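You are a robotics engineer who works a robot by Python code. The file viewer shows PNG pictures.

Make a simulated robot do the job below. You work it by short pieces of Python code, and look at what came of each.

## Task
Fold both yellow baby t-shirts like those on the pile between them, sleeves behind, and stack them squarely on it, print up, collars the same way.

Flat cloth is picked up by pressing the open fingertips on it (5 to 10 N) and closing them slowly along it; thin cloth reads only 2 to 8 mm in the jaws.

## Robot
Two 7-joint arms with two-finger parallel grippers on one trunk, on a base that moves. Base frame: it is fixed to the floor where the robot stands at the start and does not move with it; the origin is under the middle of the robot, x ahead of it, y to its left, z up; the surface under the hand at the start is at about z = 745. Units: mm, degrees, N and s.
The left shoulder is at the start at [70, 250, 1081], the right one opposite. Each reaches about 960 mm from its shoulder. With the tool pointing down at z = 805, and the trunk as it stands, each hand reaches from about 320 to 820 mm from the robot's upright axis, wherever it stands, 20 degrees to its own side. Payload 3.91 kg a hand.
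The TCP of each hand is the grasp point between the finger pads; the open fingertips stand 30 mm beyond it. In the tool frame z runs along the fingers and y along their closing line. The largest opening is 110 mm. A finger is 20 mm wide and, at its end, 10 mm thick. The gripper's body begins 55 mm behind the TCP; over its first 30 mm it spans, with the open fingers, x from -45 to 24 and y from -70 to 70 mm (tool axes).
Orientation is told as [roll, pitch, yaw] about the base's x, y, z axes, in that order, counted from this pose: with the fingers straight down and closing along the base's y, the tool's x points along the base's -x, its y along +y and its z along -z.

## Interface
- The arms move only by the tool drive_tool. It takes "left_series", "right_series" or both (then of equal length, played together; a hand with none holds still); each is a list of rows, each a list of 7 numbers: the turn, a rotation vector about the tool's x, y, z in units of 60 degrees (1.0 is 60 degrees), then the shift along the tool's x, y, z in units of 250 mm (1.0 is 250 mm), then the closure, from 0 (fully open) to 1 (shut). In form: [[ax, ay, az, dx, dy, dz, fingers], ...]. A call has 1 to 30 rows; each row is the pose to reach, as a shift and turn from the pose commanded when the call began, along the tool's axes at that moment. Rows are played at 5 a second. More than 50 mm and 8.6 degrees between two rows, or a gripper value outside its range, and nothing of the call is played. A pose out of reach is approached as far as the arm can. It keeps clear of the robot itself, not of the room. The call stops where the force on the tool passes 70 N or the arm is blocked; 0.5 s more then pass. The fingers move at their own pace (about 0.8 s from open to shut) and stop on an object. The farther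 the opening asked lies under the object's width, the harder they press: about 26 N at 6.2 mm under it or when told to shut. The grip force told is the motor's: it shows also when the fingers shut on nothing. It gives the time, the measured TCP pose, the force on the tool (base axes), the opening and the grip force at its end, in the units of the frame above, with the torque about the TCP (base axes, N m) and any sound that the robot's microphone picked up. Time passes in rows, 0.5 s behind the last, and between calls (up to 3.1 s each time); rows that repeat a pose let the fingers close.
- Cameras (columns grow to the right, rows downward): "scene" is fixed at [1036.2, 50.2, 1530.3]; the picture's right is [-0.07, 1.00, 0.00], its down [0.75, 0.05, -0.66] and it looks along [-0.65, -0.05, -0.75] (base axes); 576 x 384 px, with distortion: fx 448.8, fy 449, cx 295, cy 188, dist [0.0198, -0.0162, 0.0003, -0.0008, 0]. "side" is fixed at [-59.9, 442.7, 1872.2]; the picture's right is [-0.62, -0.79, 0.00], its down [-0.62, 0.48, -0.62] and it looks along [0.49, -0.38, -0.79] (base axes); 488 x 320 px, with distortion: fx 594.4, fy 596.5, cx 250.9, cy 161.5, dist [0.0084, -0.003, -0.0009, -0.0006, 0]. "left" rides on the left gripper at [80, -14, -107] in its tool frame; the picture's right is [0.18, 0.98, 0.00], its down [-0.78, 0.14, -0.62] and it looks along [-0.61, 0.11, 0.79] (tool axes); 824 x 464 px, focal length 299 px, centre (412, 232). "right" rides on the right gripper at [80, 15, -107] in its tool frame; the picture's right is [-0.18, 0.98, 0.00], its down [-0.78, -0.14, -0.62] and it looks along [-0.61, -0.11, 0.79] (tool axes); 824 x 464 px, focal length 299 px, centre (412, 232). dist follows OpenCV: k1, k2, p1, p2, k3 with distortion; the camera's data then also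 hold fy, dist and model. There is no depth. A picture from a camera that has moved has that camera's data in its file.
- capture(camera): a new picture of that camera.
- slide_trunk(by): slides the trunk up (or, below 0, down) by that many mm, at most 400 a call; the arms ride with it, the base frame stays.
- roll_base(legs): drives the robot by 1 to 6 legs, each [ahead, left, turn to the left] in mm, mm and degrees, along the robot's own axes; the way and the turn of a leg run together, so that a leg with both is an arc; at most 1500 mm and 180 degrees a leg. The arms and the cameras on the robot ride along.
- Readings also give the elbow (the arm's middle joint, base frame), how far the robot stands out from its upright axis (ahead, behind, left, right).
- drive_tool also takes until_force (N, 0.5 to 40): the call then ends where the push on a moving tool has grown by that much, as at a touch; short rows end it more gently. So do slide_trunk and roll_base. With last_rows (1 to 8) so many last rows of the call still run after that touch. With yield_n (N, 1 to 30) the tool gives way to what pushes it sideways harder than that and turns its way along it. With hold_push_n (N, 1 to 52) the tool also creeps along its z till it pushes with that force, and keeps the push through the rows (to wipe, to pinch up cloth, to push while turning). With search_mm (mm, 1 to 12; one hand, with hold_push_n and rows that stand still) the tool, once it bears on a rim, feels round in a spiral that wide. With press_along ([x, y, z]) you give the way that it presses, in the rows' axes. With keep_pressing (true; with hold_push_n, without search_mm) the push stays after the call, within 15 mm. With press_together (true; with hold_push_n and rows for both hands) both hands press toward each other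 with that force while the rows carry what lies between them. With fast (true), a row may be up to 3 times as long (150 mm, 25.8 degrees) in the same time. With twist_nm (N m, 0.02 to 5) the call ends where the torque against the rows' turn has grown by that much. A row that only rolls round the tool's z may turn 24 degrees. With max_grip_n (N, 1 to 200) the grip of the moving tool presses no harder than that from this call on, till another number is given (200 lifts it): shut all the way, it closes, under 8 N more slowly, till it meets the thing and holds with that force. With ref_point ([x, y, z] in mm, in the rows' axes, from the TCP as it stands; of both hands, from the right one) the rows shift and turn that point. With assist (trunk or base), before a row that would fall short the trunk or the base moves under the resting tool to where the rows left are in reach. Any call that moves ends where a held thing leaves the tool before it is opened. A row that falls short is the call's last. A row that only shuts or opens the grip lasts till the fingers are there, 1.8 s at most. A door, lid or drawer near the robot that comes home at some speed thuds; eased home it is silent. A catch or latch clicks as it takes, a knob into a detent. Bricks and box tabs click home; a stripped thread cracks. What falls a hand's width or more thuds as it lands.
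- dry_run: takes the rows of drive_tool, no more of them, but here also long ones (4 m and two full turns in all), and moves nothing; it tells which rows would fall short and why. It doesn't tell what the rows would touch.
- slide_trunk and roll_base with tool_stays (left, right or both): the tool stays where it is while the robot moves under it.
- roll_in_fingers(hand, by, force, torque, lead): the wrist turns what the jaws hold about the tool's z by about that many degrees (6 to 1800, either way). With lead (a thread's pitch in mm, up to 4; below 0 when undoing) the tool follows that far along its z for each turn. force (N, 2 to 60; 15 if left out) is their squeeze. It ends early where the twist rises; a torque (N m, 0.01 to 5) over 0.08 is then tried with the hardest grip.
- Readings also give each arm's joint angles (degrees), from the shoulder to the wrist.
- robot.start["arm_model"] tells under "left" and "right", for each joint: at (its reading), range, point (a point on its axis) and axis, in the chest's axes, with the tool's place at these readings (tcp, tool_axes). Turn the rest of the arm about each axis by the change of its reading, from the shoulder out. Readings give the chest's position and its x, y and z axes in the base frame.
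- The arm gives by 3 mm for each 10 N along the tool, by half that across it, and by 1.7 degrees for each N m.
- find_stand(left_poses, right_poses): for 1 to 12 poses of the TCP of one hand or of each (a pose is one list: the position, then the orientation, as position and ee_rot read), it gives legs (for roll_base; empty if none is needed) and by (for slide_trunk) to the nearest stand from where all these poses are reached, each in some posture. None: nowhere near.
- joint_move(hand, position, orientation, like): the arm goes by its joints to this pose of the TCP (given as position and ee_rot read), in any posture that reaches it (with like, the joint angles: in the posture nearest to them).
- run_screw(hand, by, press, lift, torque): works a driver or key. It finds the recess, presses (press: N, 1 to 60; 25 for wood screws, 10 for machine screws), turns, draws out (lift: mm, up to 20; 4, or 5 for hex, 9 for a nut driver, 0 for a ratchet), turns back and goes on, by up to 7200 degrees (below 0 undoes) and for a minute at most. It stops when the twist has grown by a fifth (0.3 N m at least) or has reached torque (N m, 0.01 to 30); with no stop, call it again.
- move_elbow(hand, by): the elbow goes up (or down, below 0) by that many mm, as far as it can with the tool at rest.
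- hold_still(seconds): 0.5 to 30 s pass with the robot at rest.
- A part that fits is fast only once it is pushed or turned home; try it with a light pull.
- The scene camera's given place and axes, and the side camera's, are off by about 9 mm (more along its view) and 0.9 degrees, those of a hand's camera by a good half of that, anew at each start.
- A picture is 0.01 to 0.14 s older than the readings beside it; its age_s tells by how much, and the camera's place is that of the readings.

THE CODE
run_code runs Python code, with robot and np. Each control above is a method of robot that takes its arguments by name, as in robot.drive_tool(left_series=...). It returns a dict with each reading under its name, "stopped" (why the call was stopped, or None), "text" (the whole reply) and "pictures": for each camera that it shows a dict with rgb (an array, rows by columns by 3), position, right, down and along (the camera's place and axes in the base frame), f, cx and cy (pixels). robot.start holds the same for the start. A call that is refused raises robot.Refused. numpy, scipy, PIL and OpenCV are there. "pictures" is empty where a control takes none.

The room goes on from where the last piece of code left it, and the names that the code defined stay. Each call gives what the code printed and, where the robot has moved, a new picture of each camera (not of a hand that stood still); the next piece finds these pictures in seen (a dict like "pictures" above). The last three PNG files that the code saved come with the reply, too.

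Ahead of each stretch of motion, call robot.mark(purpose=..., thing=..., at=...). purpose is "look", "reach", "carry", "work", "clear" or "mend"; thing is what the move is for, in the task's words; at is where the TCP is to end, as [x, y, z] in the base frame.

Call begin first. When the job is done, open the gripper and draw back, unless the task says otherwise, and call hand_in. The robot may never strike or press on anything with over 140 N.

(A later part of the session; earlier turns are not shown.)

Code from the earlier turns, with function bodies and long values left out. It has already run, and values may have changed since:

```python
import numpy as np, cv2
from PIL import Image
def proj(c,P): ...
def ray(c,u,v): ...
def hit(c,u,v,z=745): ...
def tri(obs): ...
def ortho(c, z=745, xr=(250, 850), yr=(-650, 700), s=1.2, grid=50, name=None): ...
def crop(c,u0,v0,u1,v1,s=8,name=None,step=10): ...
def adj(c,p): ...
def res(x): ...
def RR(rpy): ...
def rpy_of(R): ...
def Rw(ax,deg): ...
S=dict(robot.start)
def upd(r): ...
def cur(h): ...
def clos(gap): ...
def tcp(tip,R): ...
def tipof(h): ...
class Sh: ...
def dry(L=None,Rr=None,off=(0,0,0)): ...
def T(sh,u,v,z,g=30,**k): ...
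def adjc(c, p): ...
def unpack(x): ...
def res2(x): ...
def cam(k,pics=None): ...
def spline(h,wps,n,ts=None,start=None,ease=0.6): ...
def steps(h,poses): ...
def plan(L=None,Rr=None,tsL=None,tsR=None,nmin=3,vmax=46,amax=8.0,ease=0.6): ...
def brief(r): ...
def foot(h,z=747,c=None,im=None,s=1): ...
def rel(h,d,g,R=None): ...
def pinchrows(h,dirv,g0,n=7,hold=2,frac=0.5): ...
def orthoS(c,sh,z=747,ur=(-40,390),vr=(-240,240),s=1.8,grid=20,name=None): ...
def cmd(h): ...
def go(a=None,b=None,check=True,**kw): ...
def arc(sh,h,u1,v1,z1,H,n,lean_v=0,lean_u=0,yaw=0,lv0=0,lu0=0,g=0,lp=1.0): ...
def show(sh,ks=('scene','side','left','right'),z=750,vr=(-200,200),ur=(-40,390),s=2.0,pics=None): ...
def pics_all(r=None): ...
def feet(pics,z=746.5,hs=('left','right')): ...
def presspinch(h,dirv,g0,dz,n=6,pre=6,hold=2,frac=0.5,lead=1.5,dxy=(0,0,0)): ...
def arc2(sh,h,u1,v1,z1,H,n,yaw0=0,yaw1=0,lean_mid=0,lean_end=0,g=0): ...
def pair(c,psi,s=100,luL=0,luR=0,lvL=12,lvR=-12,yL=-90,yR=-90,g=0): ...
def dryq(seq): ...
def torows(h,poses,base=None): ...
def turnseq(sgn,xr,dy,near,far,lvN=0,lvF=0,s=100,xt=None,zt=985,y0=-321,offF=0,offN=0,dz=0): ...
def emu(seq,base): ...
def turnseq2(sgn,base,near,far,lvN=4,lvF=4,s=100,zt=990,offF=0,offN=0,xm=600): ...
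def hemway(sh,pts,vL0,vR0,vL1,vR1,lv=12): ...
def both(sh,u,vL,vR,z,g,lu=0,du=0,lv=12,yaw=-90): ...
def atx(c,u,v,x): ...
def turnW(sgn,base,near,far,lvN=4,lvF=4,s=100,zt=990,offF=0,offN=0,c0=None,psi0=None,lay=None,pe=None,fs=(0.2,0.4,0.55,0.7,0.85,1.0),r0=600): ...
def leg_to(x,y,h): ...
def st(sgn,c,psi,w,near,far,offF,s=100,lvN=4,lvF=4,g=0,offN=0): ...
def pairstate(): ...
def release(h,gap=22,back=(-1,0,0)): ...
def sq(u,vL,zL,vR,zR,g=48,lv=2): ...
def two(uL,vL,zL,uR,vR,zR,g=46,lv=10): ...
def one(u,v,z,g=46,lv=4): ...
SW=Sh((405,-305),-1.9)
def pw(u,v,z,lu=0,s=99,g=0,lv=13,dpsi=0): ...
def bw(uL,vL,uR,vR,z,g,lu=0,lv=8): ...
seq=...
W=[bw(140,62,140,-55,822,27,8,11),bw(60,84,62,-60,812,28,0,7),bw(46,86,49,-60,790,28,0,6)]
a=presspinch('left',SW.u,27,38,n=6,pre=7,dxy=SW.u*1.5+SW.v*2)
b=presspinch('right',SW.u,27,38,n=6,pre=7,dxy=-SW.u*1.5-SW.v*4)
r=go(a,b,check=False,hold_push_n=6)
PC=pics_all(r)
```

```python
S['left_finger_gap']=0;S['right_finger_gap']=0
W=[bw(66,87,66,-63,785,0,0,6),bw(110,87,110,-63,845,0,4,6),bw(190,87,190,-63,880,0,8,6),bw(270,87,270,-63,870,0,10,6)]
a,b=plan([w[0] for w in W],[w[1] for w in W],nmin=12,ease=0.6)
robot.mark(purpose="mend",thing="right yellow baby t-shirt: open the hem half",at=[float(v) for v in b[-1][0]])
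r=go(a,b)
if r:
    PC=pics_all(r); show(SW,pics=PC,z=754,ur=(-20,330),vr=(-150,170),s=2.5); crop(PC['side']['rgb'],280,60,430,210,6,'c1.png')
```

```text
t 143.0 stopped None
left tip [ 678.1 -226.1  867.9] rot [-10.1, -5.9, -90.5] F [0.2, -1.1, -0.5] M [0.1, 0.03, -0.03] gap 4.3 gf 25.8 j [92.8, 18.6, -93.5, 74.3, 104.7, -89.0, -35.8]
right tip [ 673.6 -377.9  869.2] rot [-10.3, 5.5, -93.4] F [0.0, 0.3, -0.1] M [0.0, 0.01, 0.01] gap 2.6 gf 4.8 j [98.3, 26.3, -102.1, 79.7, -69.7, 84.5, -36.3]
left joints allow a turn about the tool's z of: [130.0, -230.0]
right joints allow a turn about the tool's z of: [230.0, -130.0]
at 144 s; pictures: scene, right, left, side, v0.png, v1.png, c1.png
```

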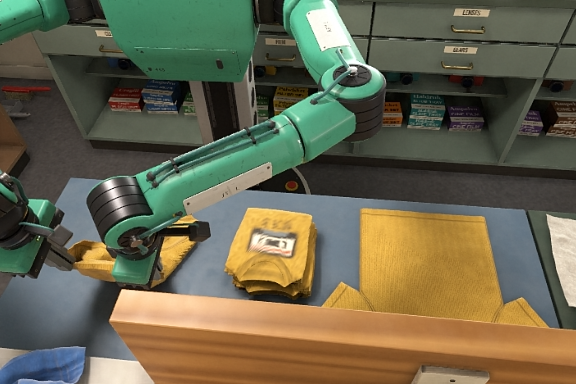

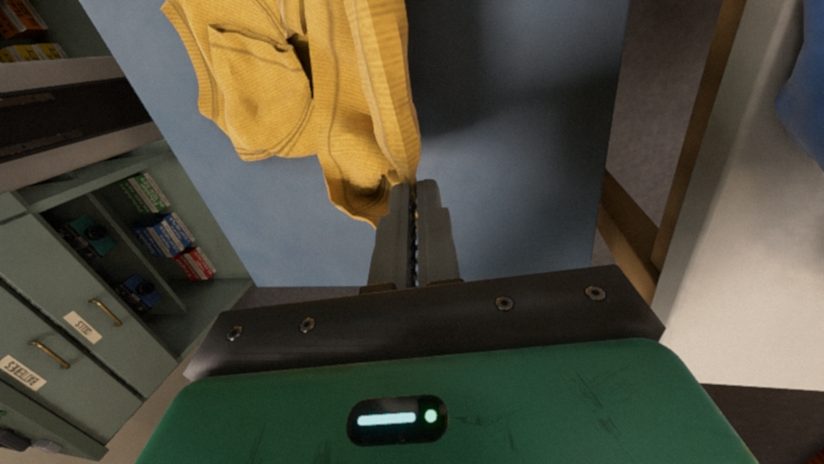

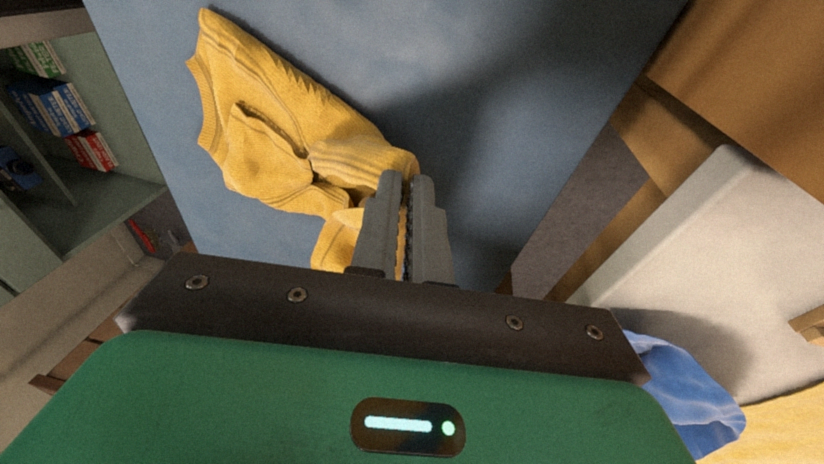

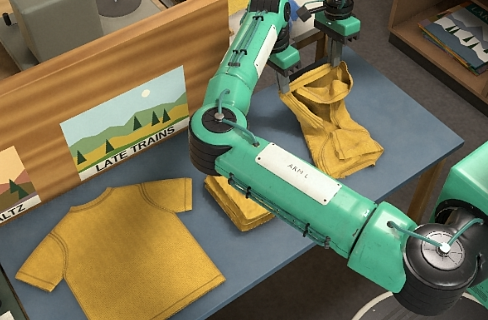

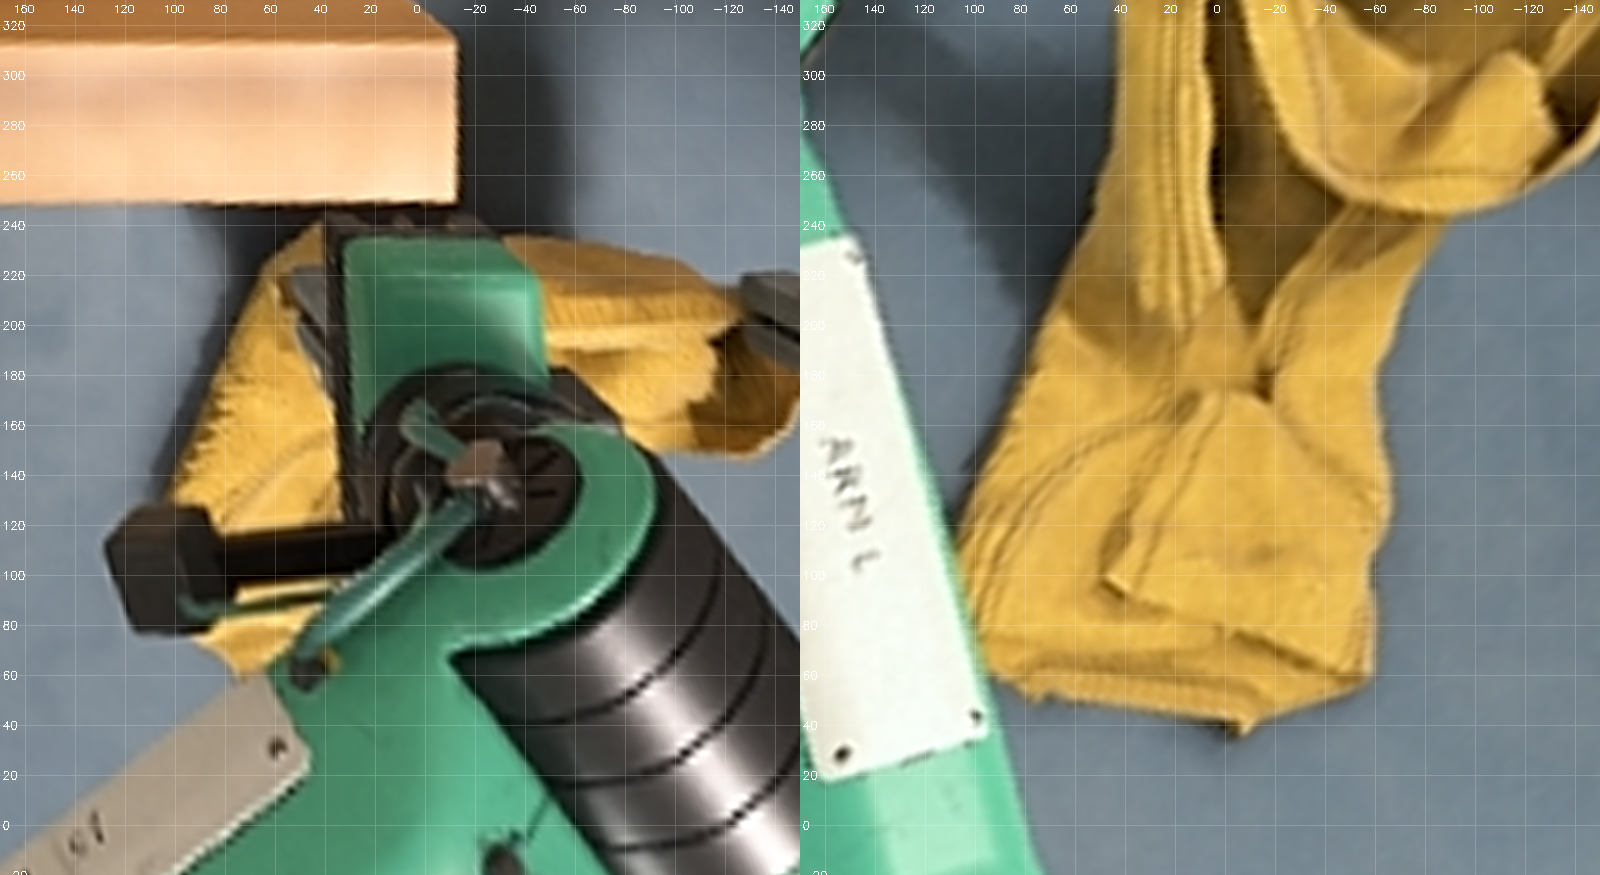

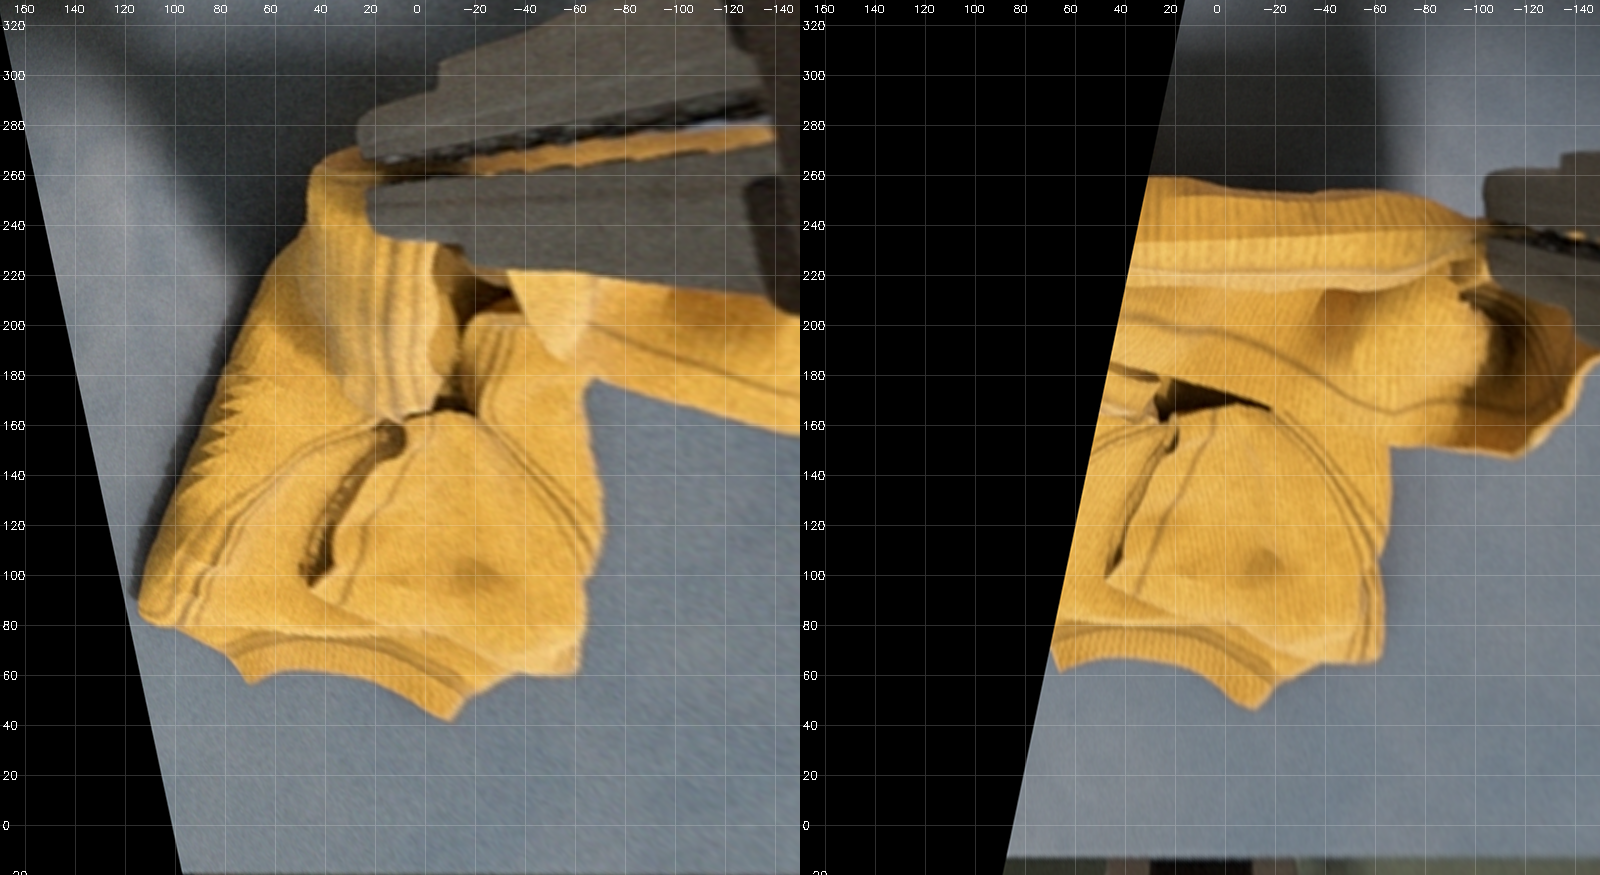

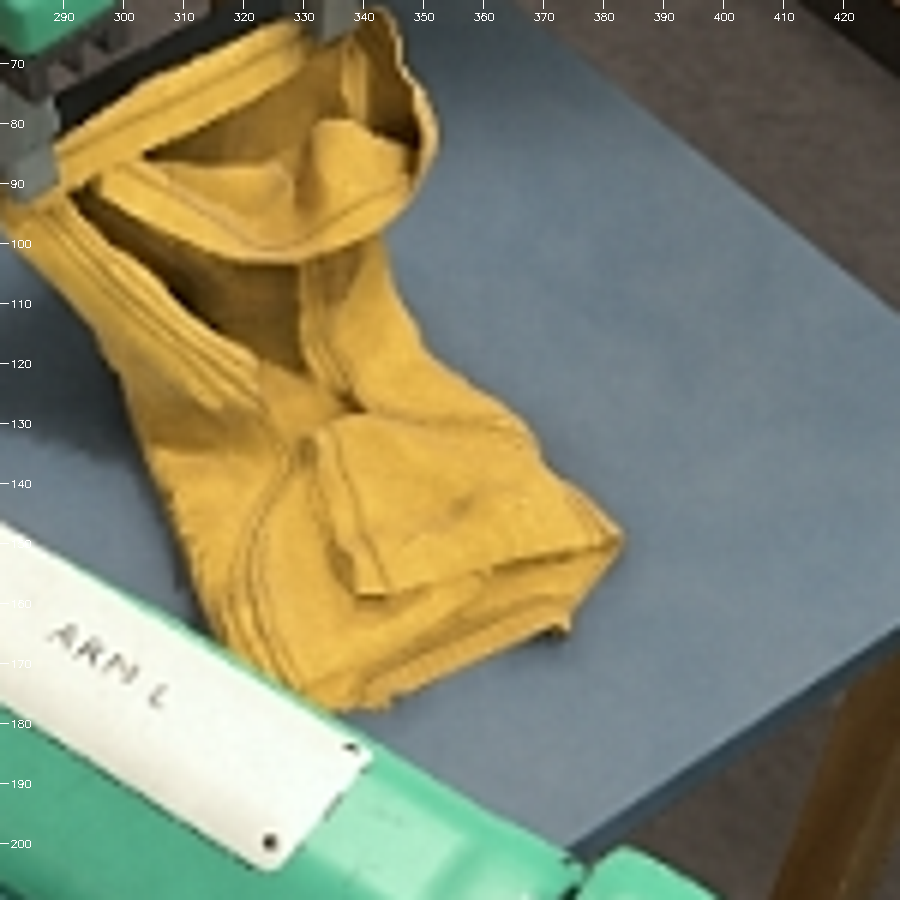

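```python
import inspect
P=pics_all()
for k in ('scene','side'):
    im=Image.fromarray(P[k]['rgb']); im=im.resize((im.width*2,im.height*2),Image.LANCZOS); im.save(k+'.png')
Image.fromarray(np.vstack([P['left']['rgb'],P['right']['rgb']])).save('hands.png')
```

```text
at 144 s; pictures: scene.png, side.png, hands.png
```

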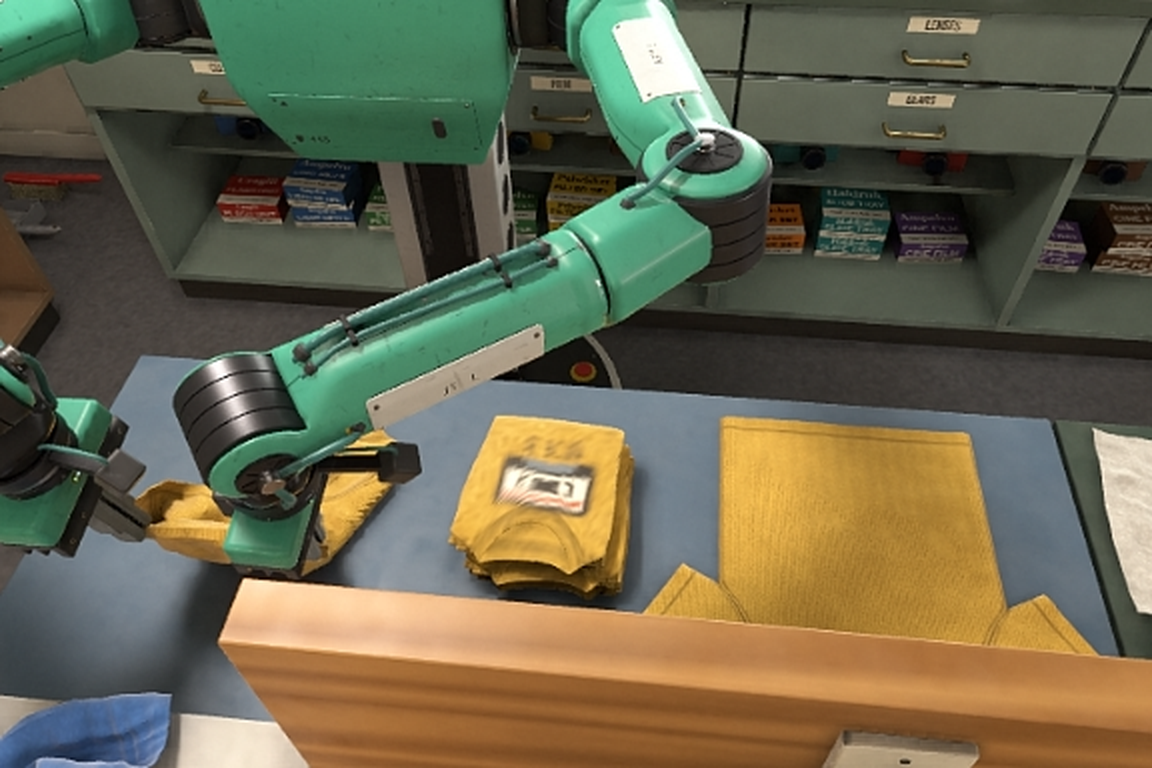

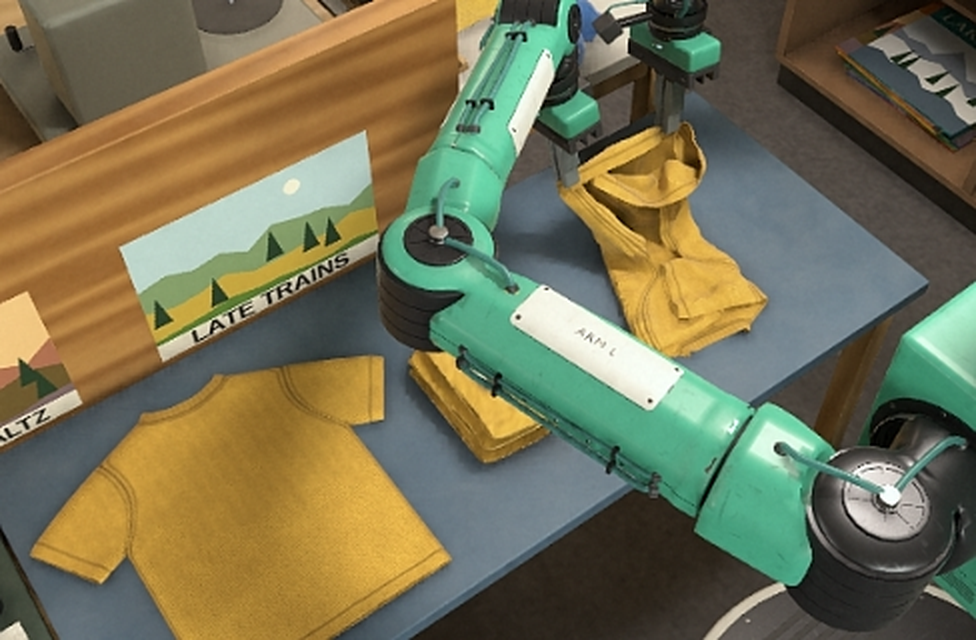

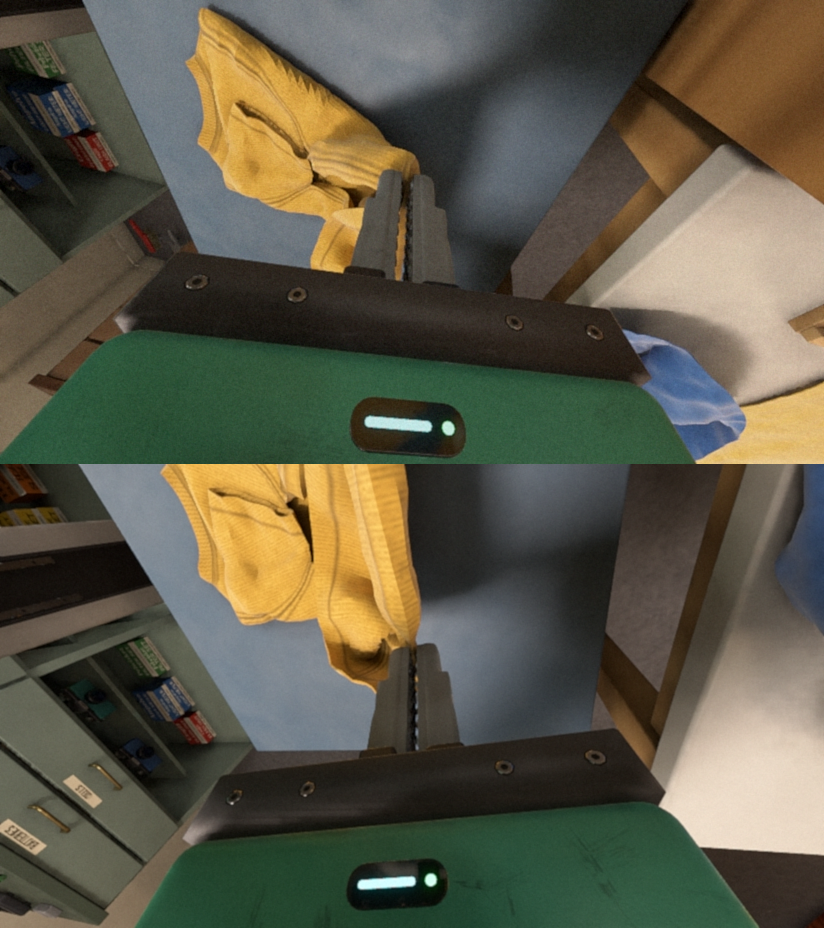

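```python
show(SW,ks=('left','right','side','scene'),z=748,vr=(-200,200),ur=(-40,430),s=1.8,pics=P)
c=cam('left',P)
for px in [(513,275),(560,200),(610,115),(680,10)]: print('L far edge',np.round(hit(c,px,743.5),0))
c=cam('right',P)
for px in [(592,280),(603,180),(615,90),(626,5)]: print('R far edge',np.round(hit(c,px,743.5),0))
```

```text
Traceback (most recent call last):
  File "code63", line 3, in <module>
    for px in [(513,275),(560,200),(610,115),(680,10)]: print('L far edge',np.round(hit(c,px,743.5),0))
                                                                                    ~~~^^^^^^^^^^^^
  File "code2", line 21, in hit
    o,d=ray(c,u,v); return o+d*(z-o[2])/d[2]
        ~~~^^^^^^^
  File "code2", line 17, in ray
    else: x,y=(u-c['cx'])/c['f'],(v-c['cy'])/c['f']
               ~^~~~~~~~
TypeError: unsupported operand type(s) for -: 'tuple' and 'float'
at 144 s; pictures: v0.png, v1.png
```

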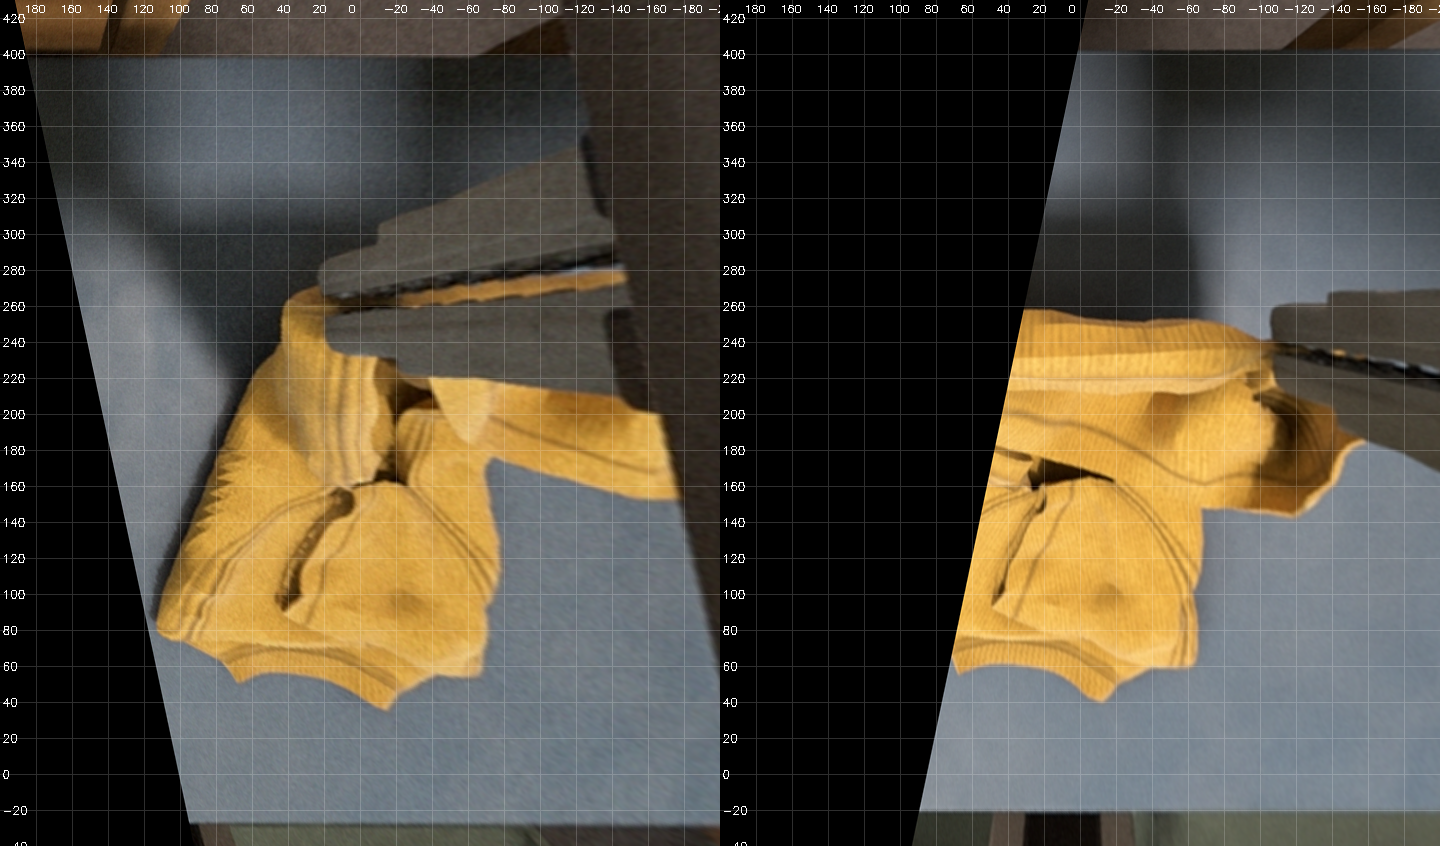

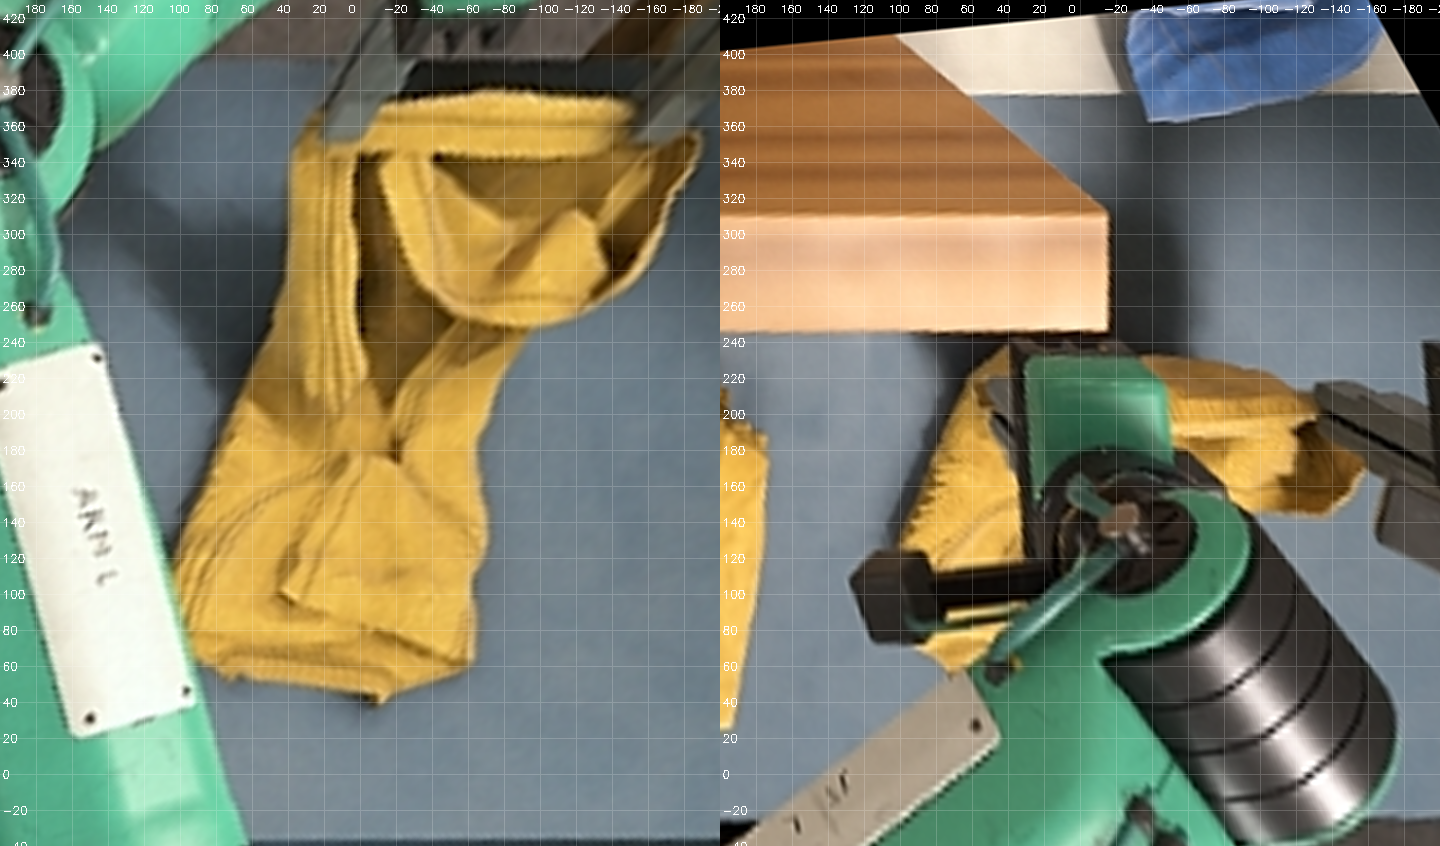

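```python
S['left_finger_gap']=S['right_finger_gap']=0
def q(u,v,z,dp,lL,lR,lu,g=0,s=152): return pair(SW(u,v,z),SW.a+dp,s,luL=lu,luR=lu,lvL=lL,lvR=lR,g=g,yL=-90-dp*0.6)
W=[q(305,-8,838,-4,0,-10,8),q(342,-25,795,-8,-7,-15,6),q(358,-32,757,-10,-12,-18,3)]
a,b=plan([w[0] for w in W],[w[1] for w in W],nmin=8)
for du,z,g in ((0,756,14),(3,755,14),(14,755,14),(27,755,14),(36,762,16),(34,790,20),(20,825,24)):
    w=q(358+du*0.985,-32-du*0.174,z,-10,-12,-18,3,g=g); a.append(w[0]); b.append(w[1])
# clearance of the left camera from the wall's end
for p,R,g in a[-8:]:
    print(np.round(p+R@np.array([110,-14,-107])),end=' ')
robot.mark(purpose='mend',thing='right yellow t-shirt',at=[float(x) for x in a[-1][0]])
r=go(a,b)
P=pics_all(r); show(SW,ks=('left','right','side','scene'),z=748,vr=(-220,180),ur=(-20,430),s=1.8,pics=P)
```

```text
[ 776. -196.  915.] [ 776. -196.  914.] [ 779. -196.  913.] [ 790. -198.  913.] [ 803. -201.  913.] [ 812. -203.  920.] [ 810. -203.  948.] [ 796. -200.  983.] NOT RUN: left hand would fall short: row 12, 13, 14 (row 12: joint 2, 4 at its end (1 is at the shoulder); short by 6.0 mm and 0.0 degrees; the last pose is in reach with the trunk moved by -50.0 mm; with assist the robot looks for a place from which the rows are in reach)
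at 144 s; pictures: scene, side, v0.png, v1.png
```

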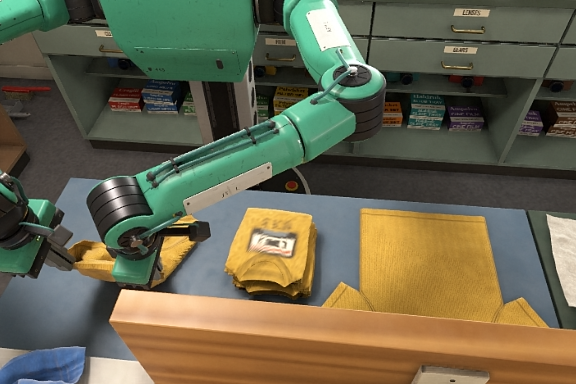

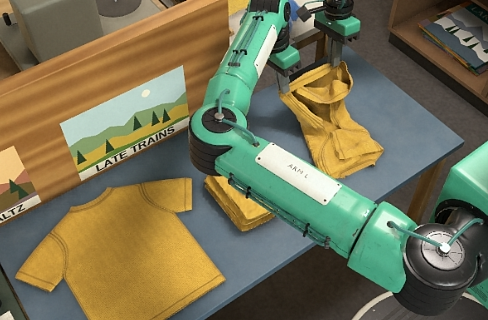

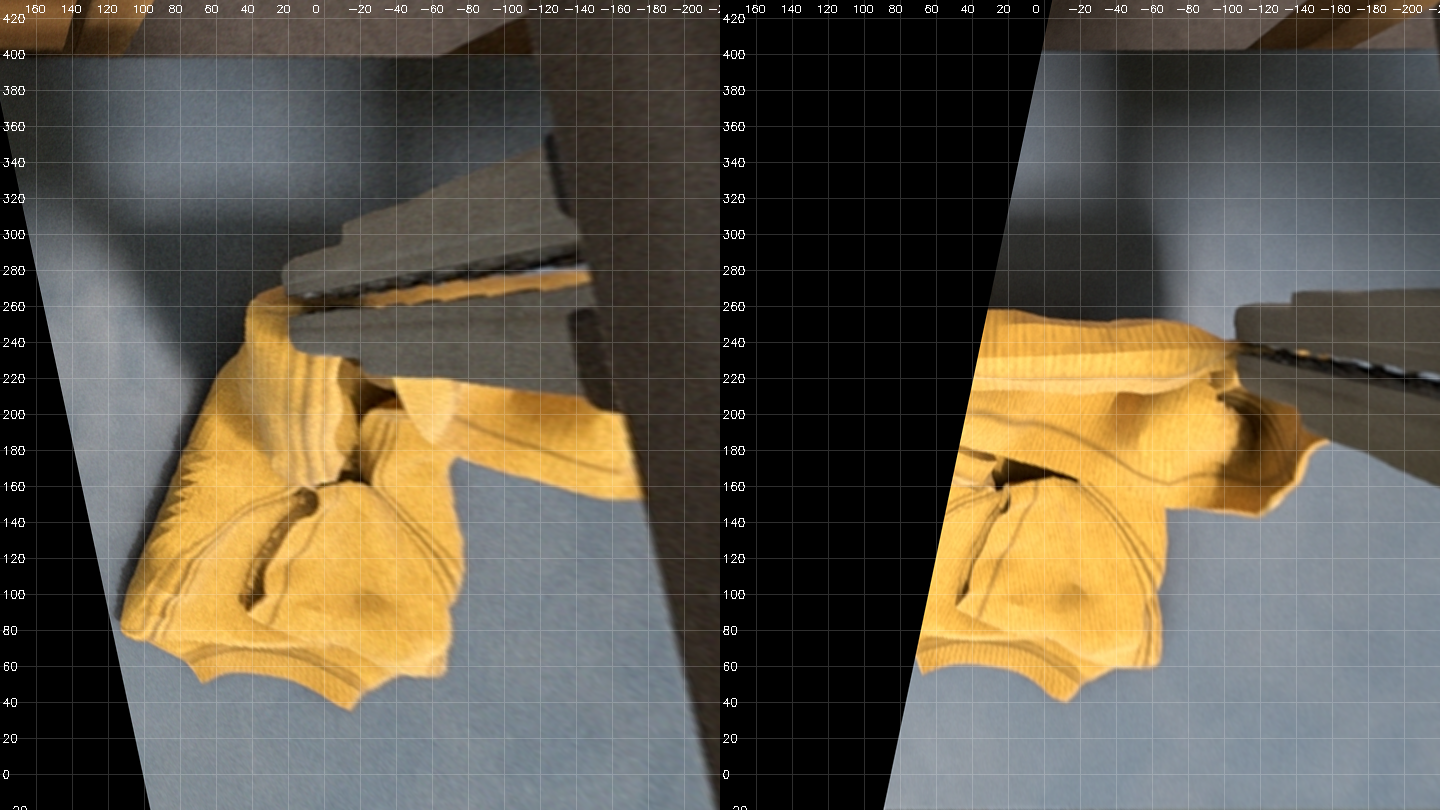

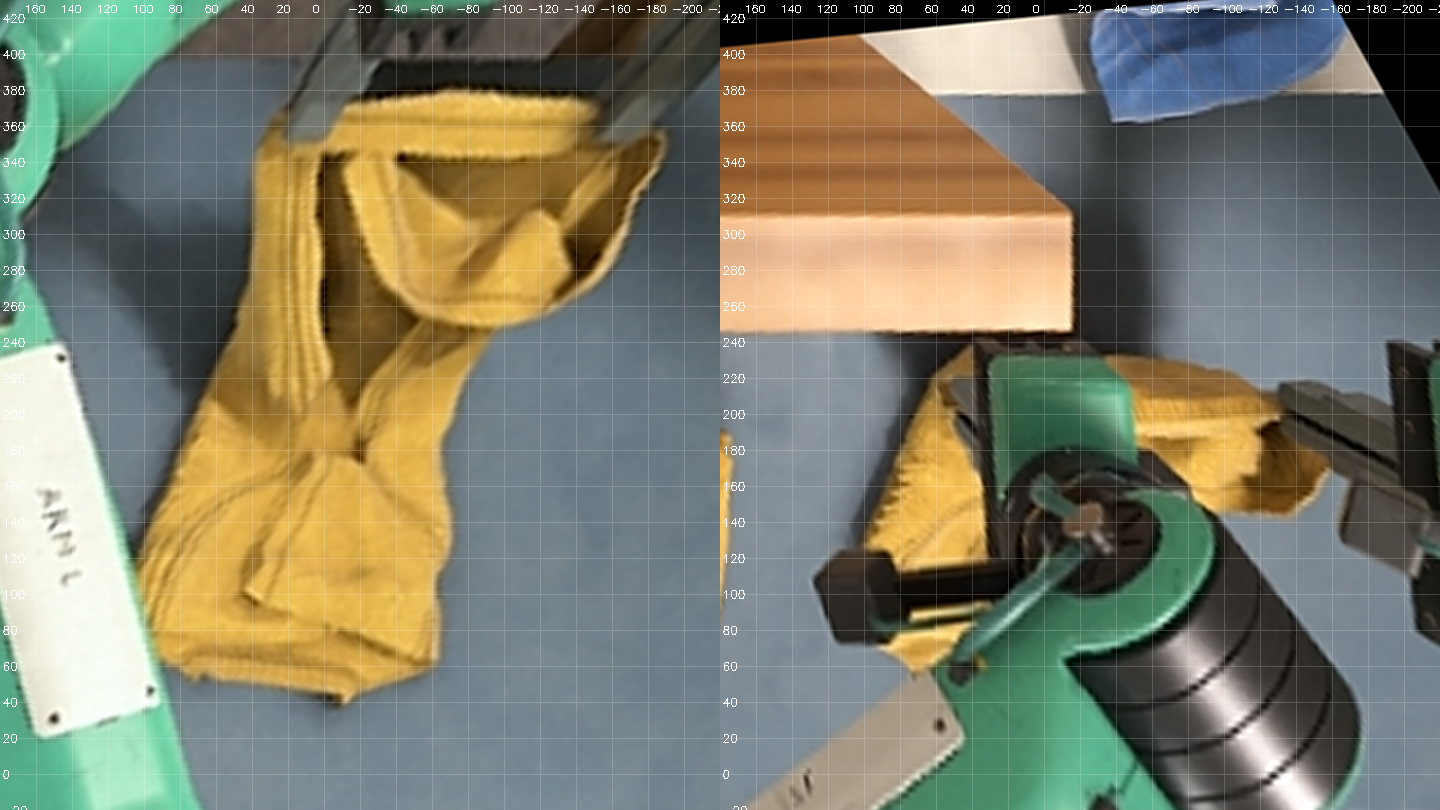

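```python
S['left_finger_gap']=S['right_finger_gap']=0
W=[q(305,-8,838,-4,0,-10,7),q(342,-25,795,-8,-6,-14,3),q(358,-32,757,-10,-10,-17,0)]
a,b=plan([w[0] for w in W],[w[1] for w in W],nmin=8)
for du,z,g,lu in ((0,756,14,0),(3,755,14,-1),(14,755,14,-4),(27,755,14,-7),(35,762,16,-9),(32,790,20,-9),(15,830,24,-6)):
    w=q(358+du*0.985,-32-du*0.174,z,-10,-10,-17,lu,g=g); a.append(w[0]); b.append(w[1])
robot.mark(purpose='mend',thing='right yellow t-shirt',at=[float(x) for x in a[-1][0]])
r=go(a,b)
if r:
    P=pics_all(r); show(SW,ks=('left','right','side','scene'),z=748,vr=(-220,180),ur=(-20,430),s=1.8,pics=P)
```

```text
t 147.7 stopped None
left tip [ 791.  -276.7  831.5] rot [7.2, 9.5, -94.8] F [0.1, -0.3, -0.5] M [0.04, 0.0, 0.0] gap 24.3 gf 0.0 j [93.5, -1.1, -104.5, 49.2, 90.3, -82.7, -44.7]
right tip [ 759.8 -425.7  831.4] rot [6.3, 16.8, -99.9] F [0.0, 0.1, 0.0] M [-0.03, 0.0, 0.01] gap 24.3 gf 0.0 j [93.4, 33.6, -101.4, 78.5, -80.4, 63.8, -36.5]
left joints allow a turn about the tool's z of: [120.0, -210.0]
right joints allow a turn about the tool's z of: [210.0, -130.0]
at 148 s; pictures: scene, right, left, side, v0.png, v1.png
```

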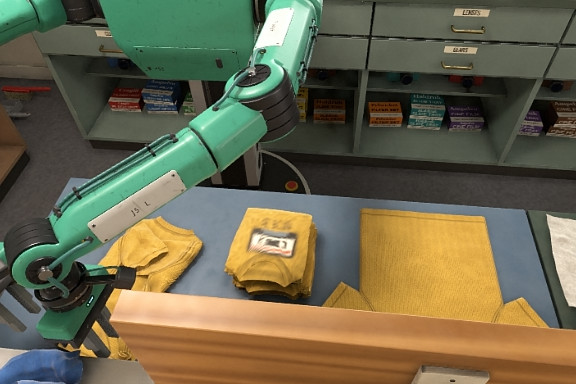

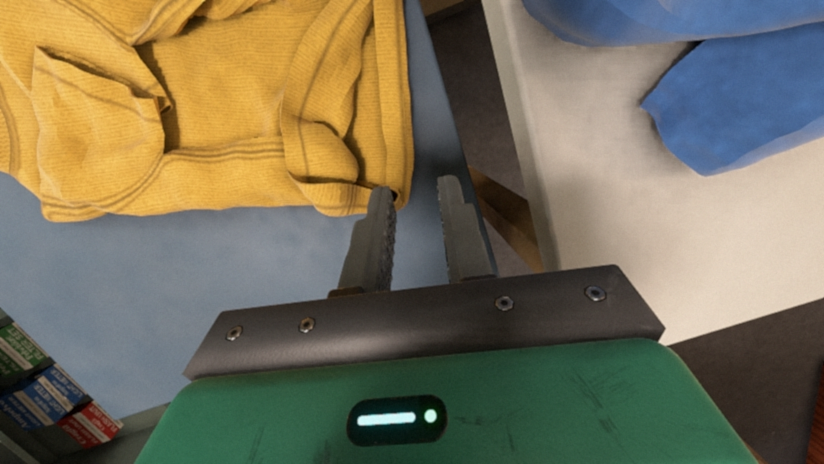

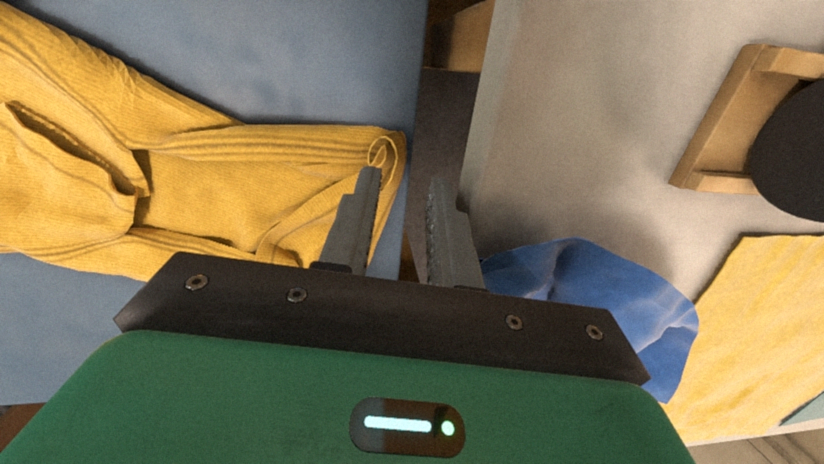

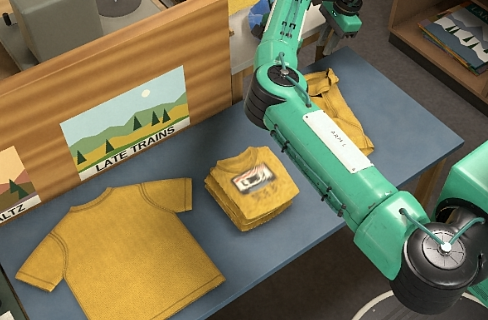

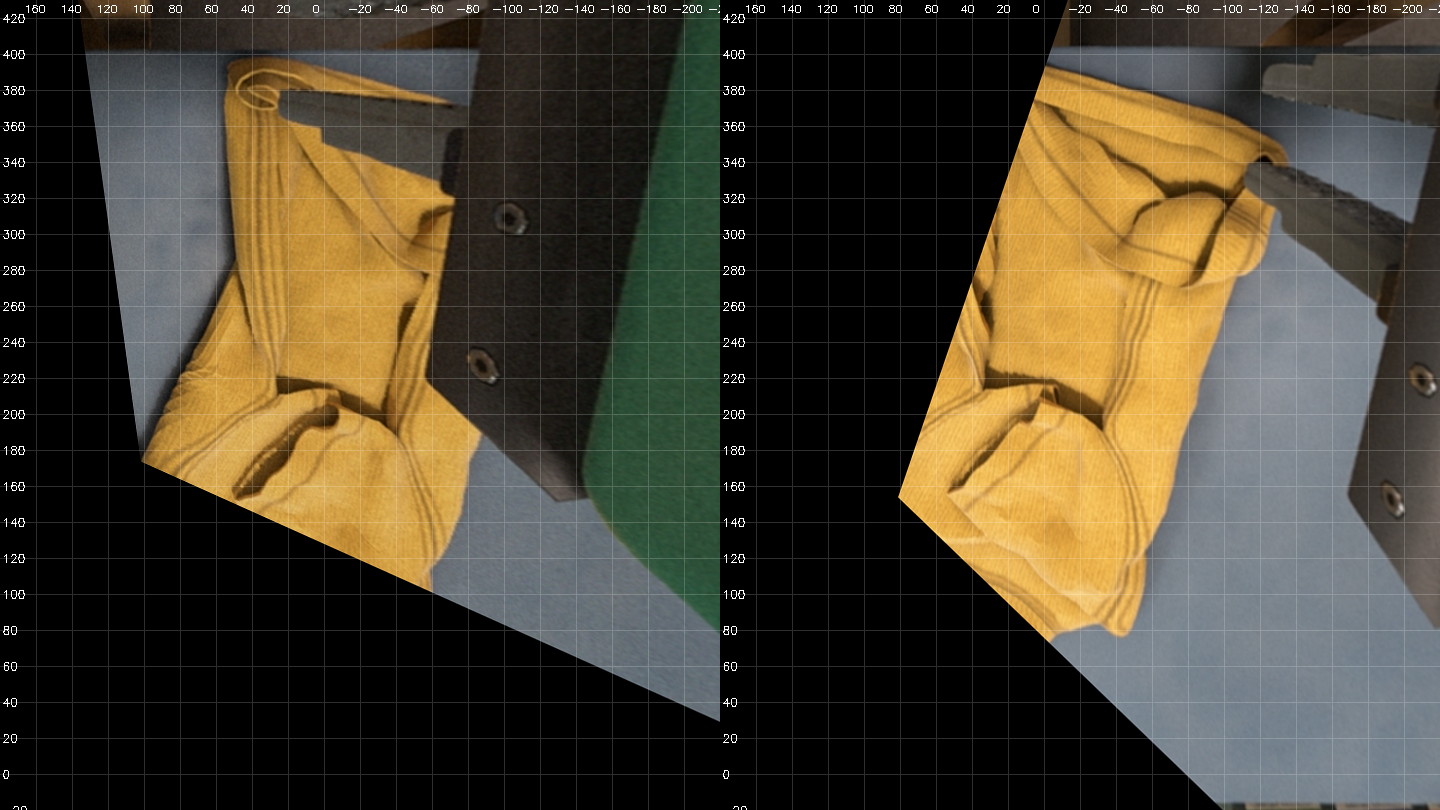

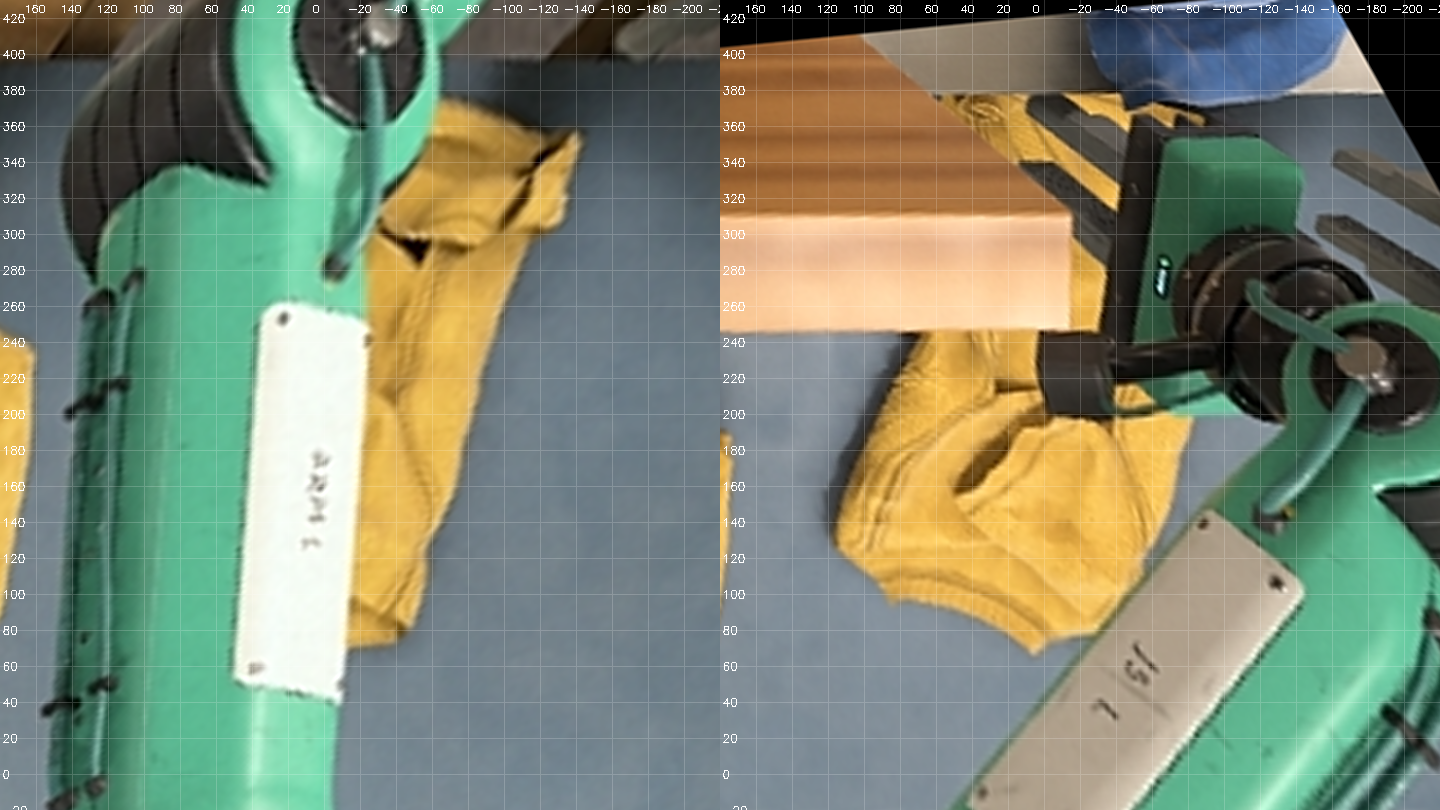

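```python
crop(P['right'],240,0,440,230,s=5,name='a.png',step=20)
crop(P['left'],230,100,430,280,s=5,name='b.png',step=20)
crop(P['side'],290,55,390,170,s=8,name='c.png',step=10)
```

```text
at 148 s; pictures: a.png, b.png, c.png
```

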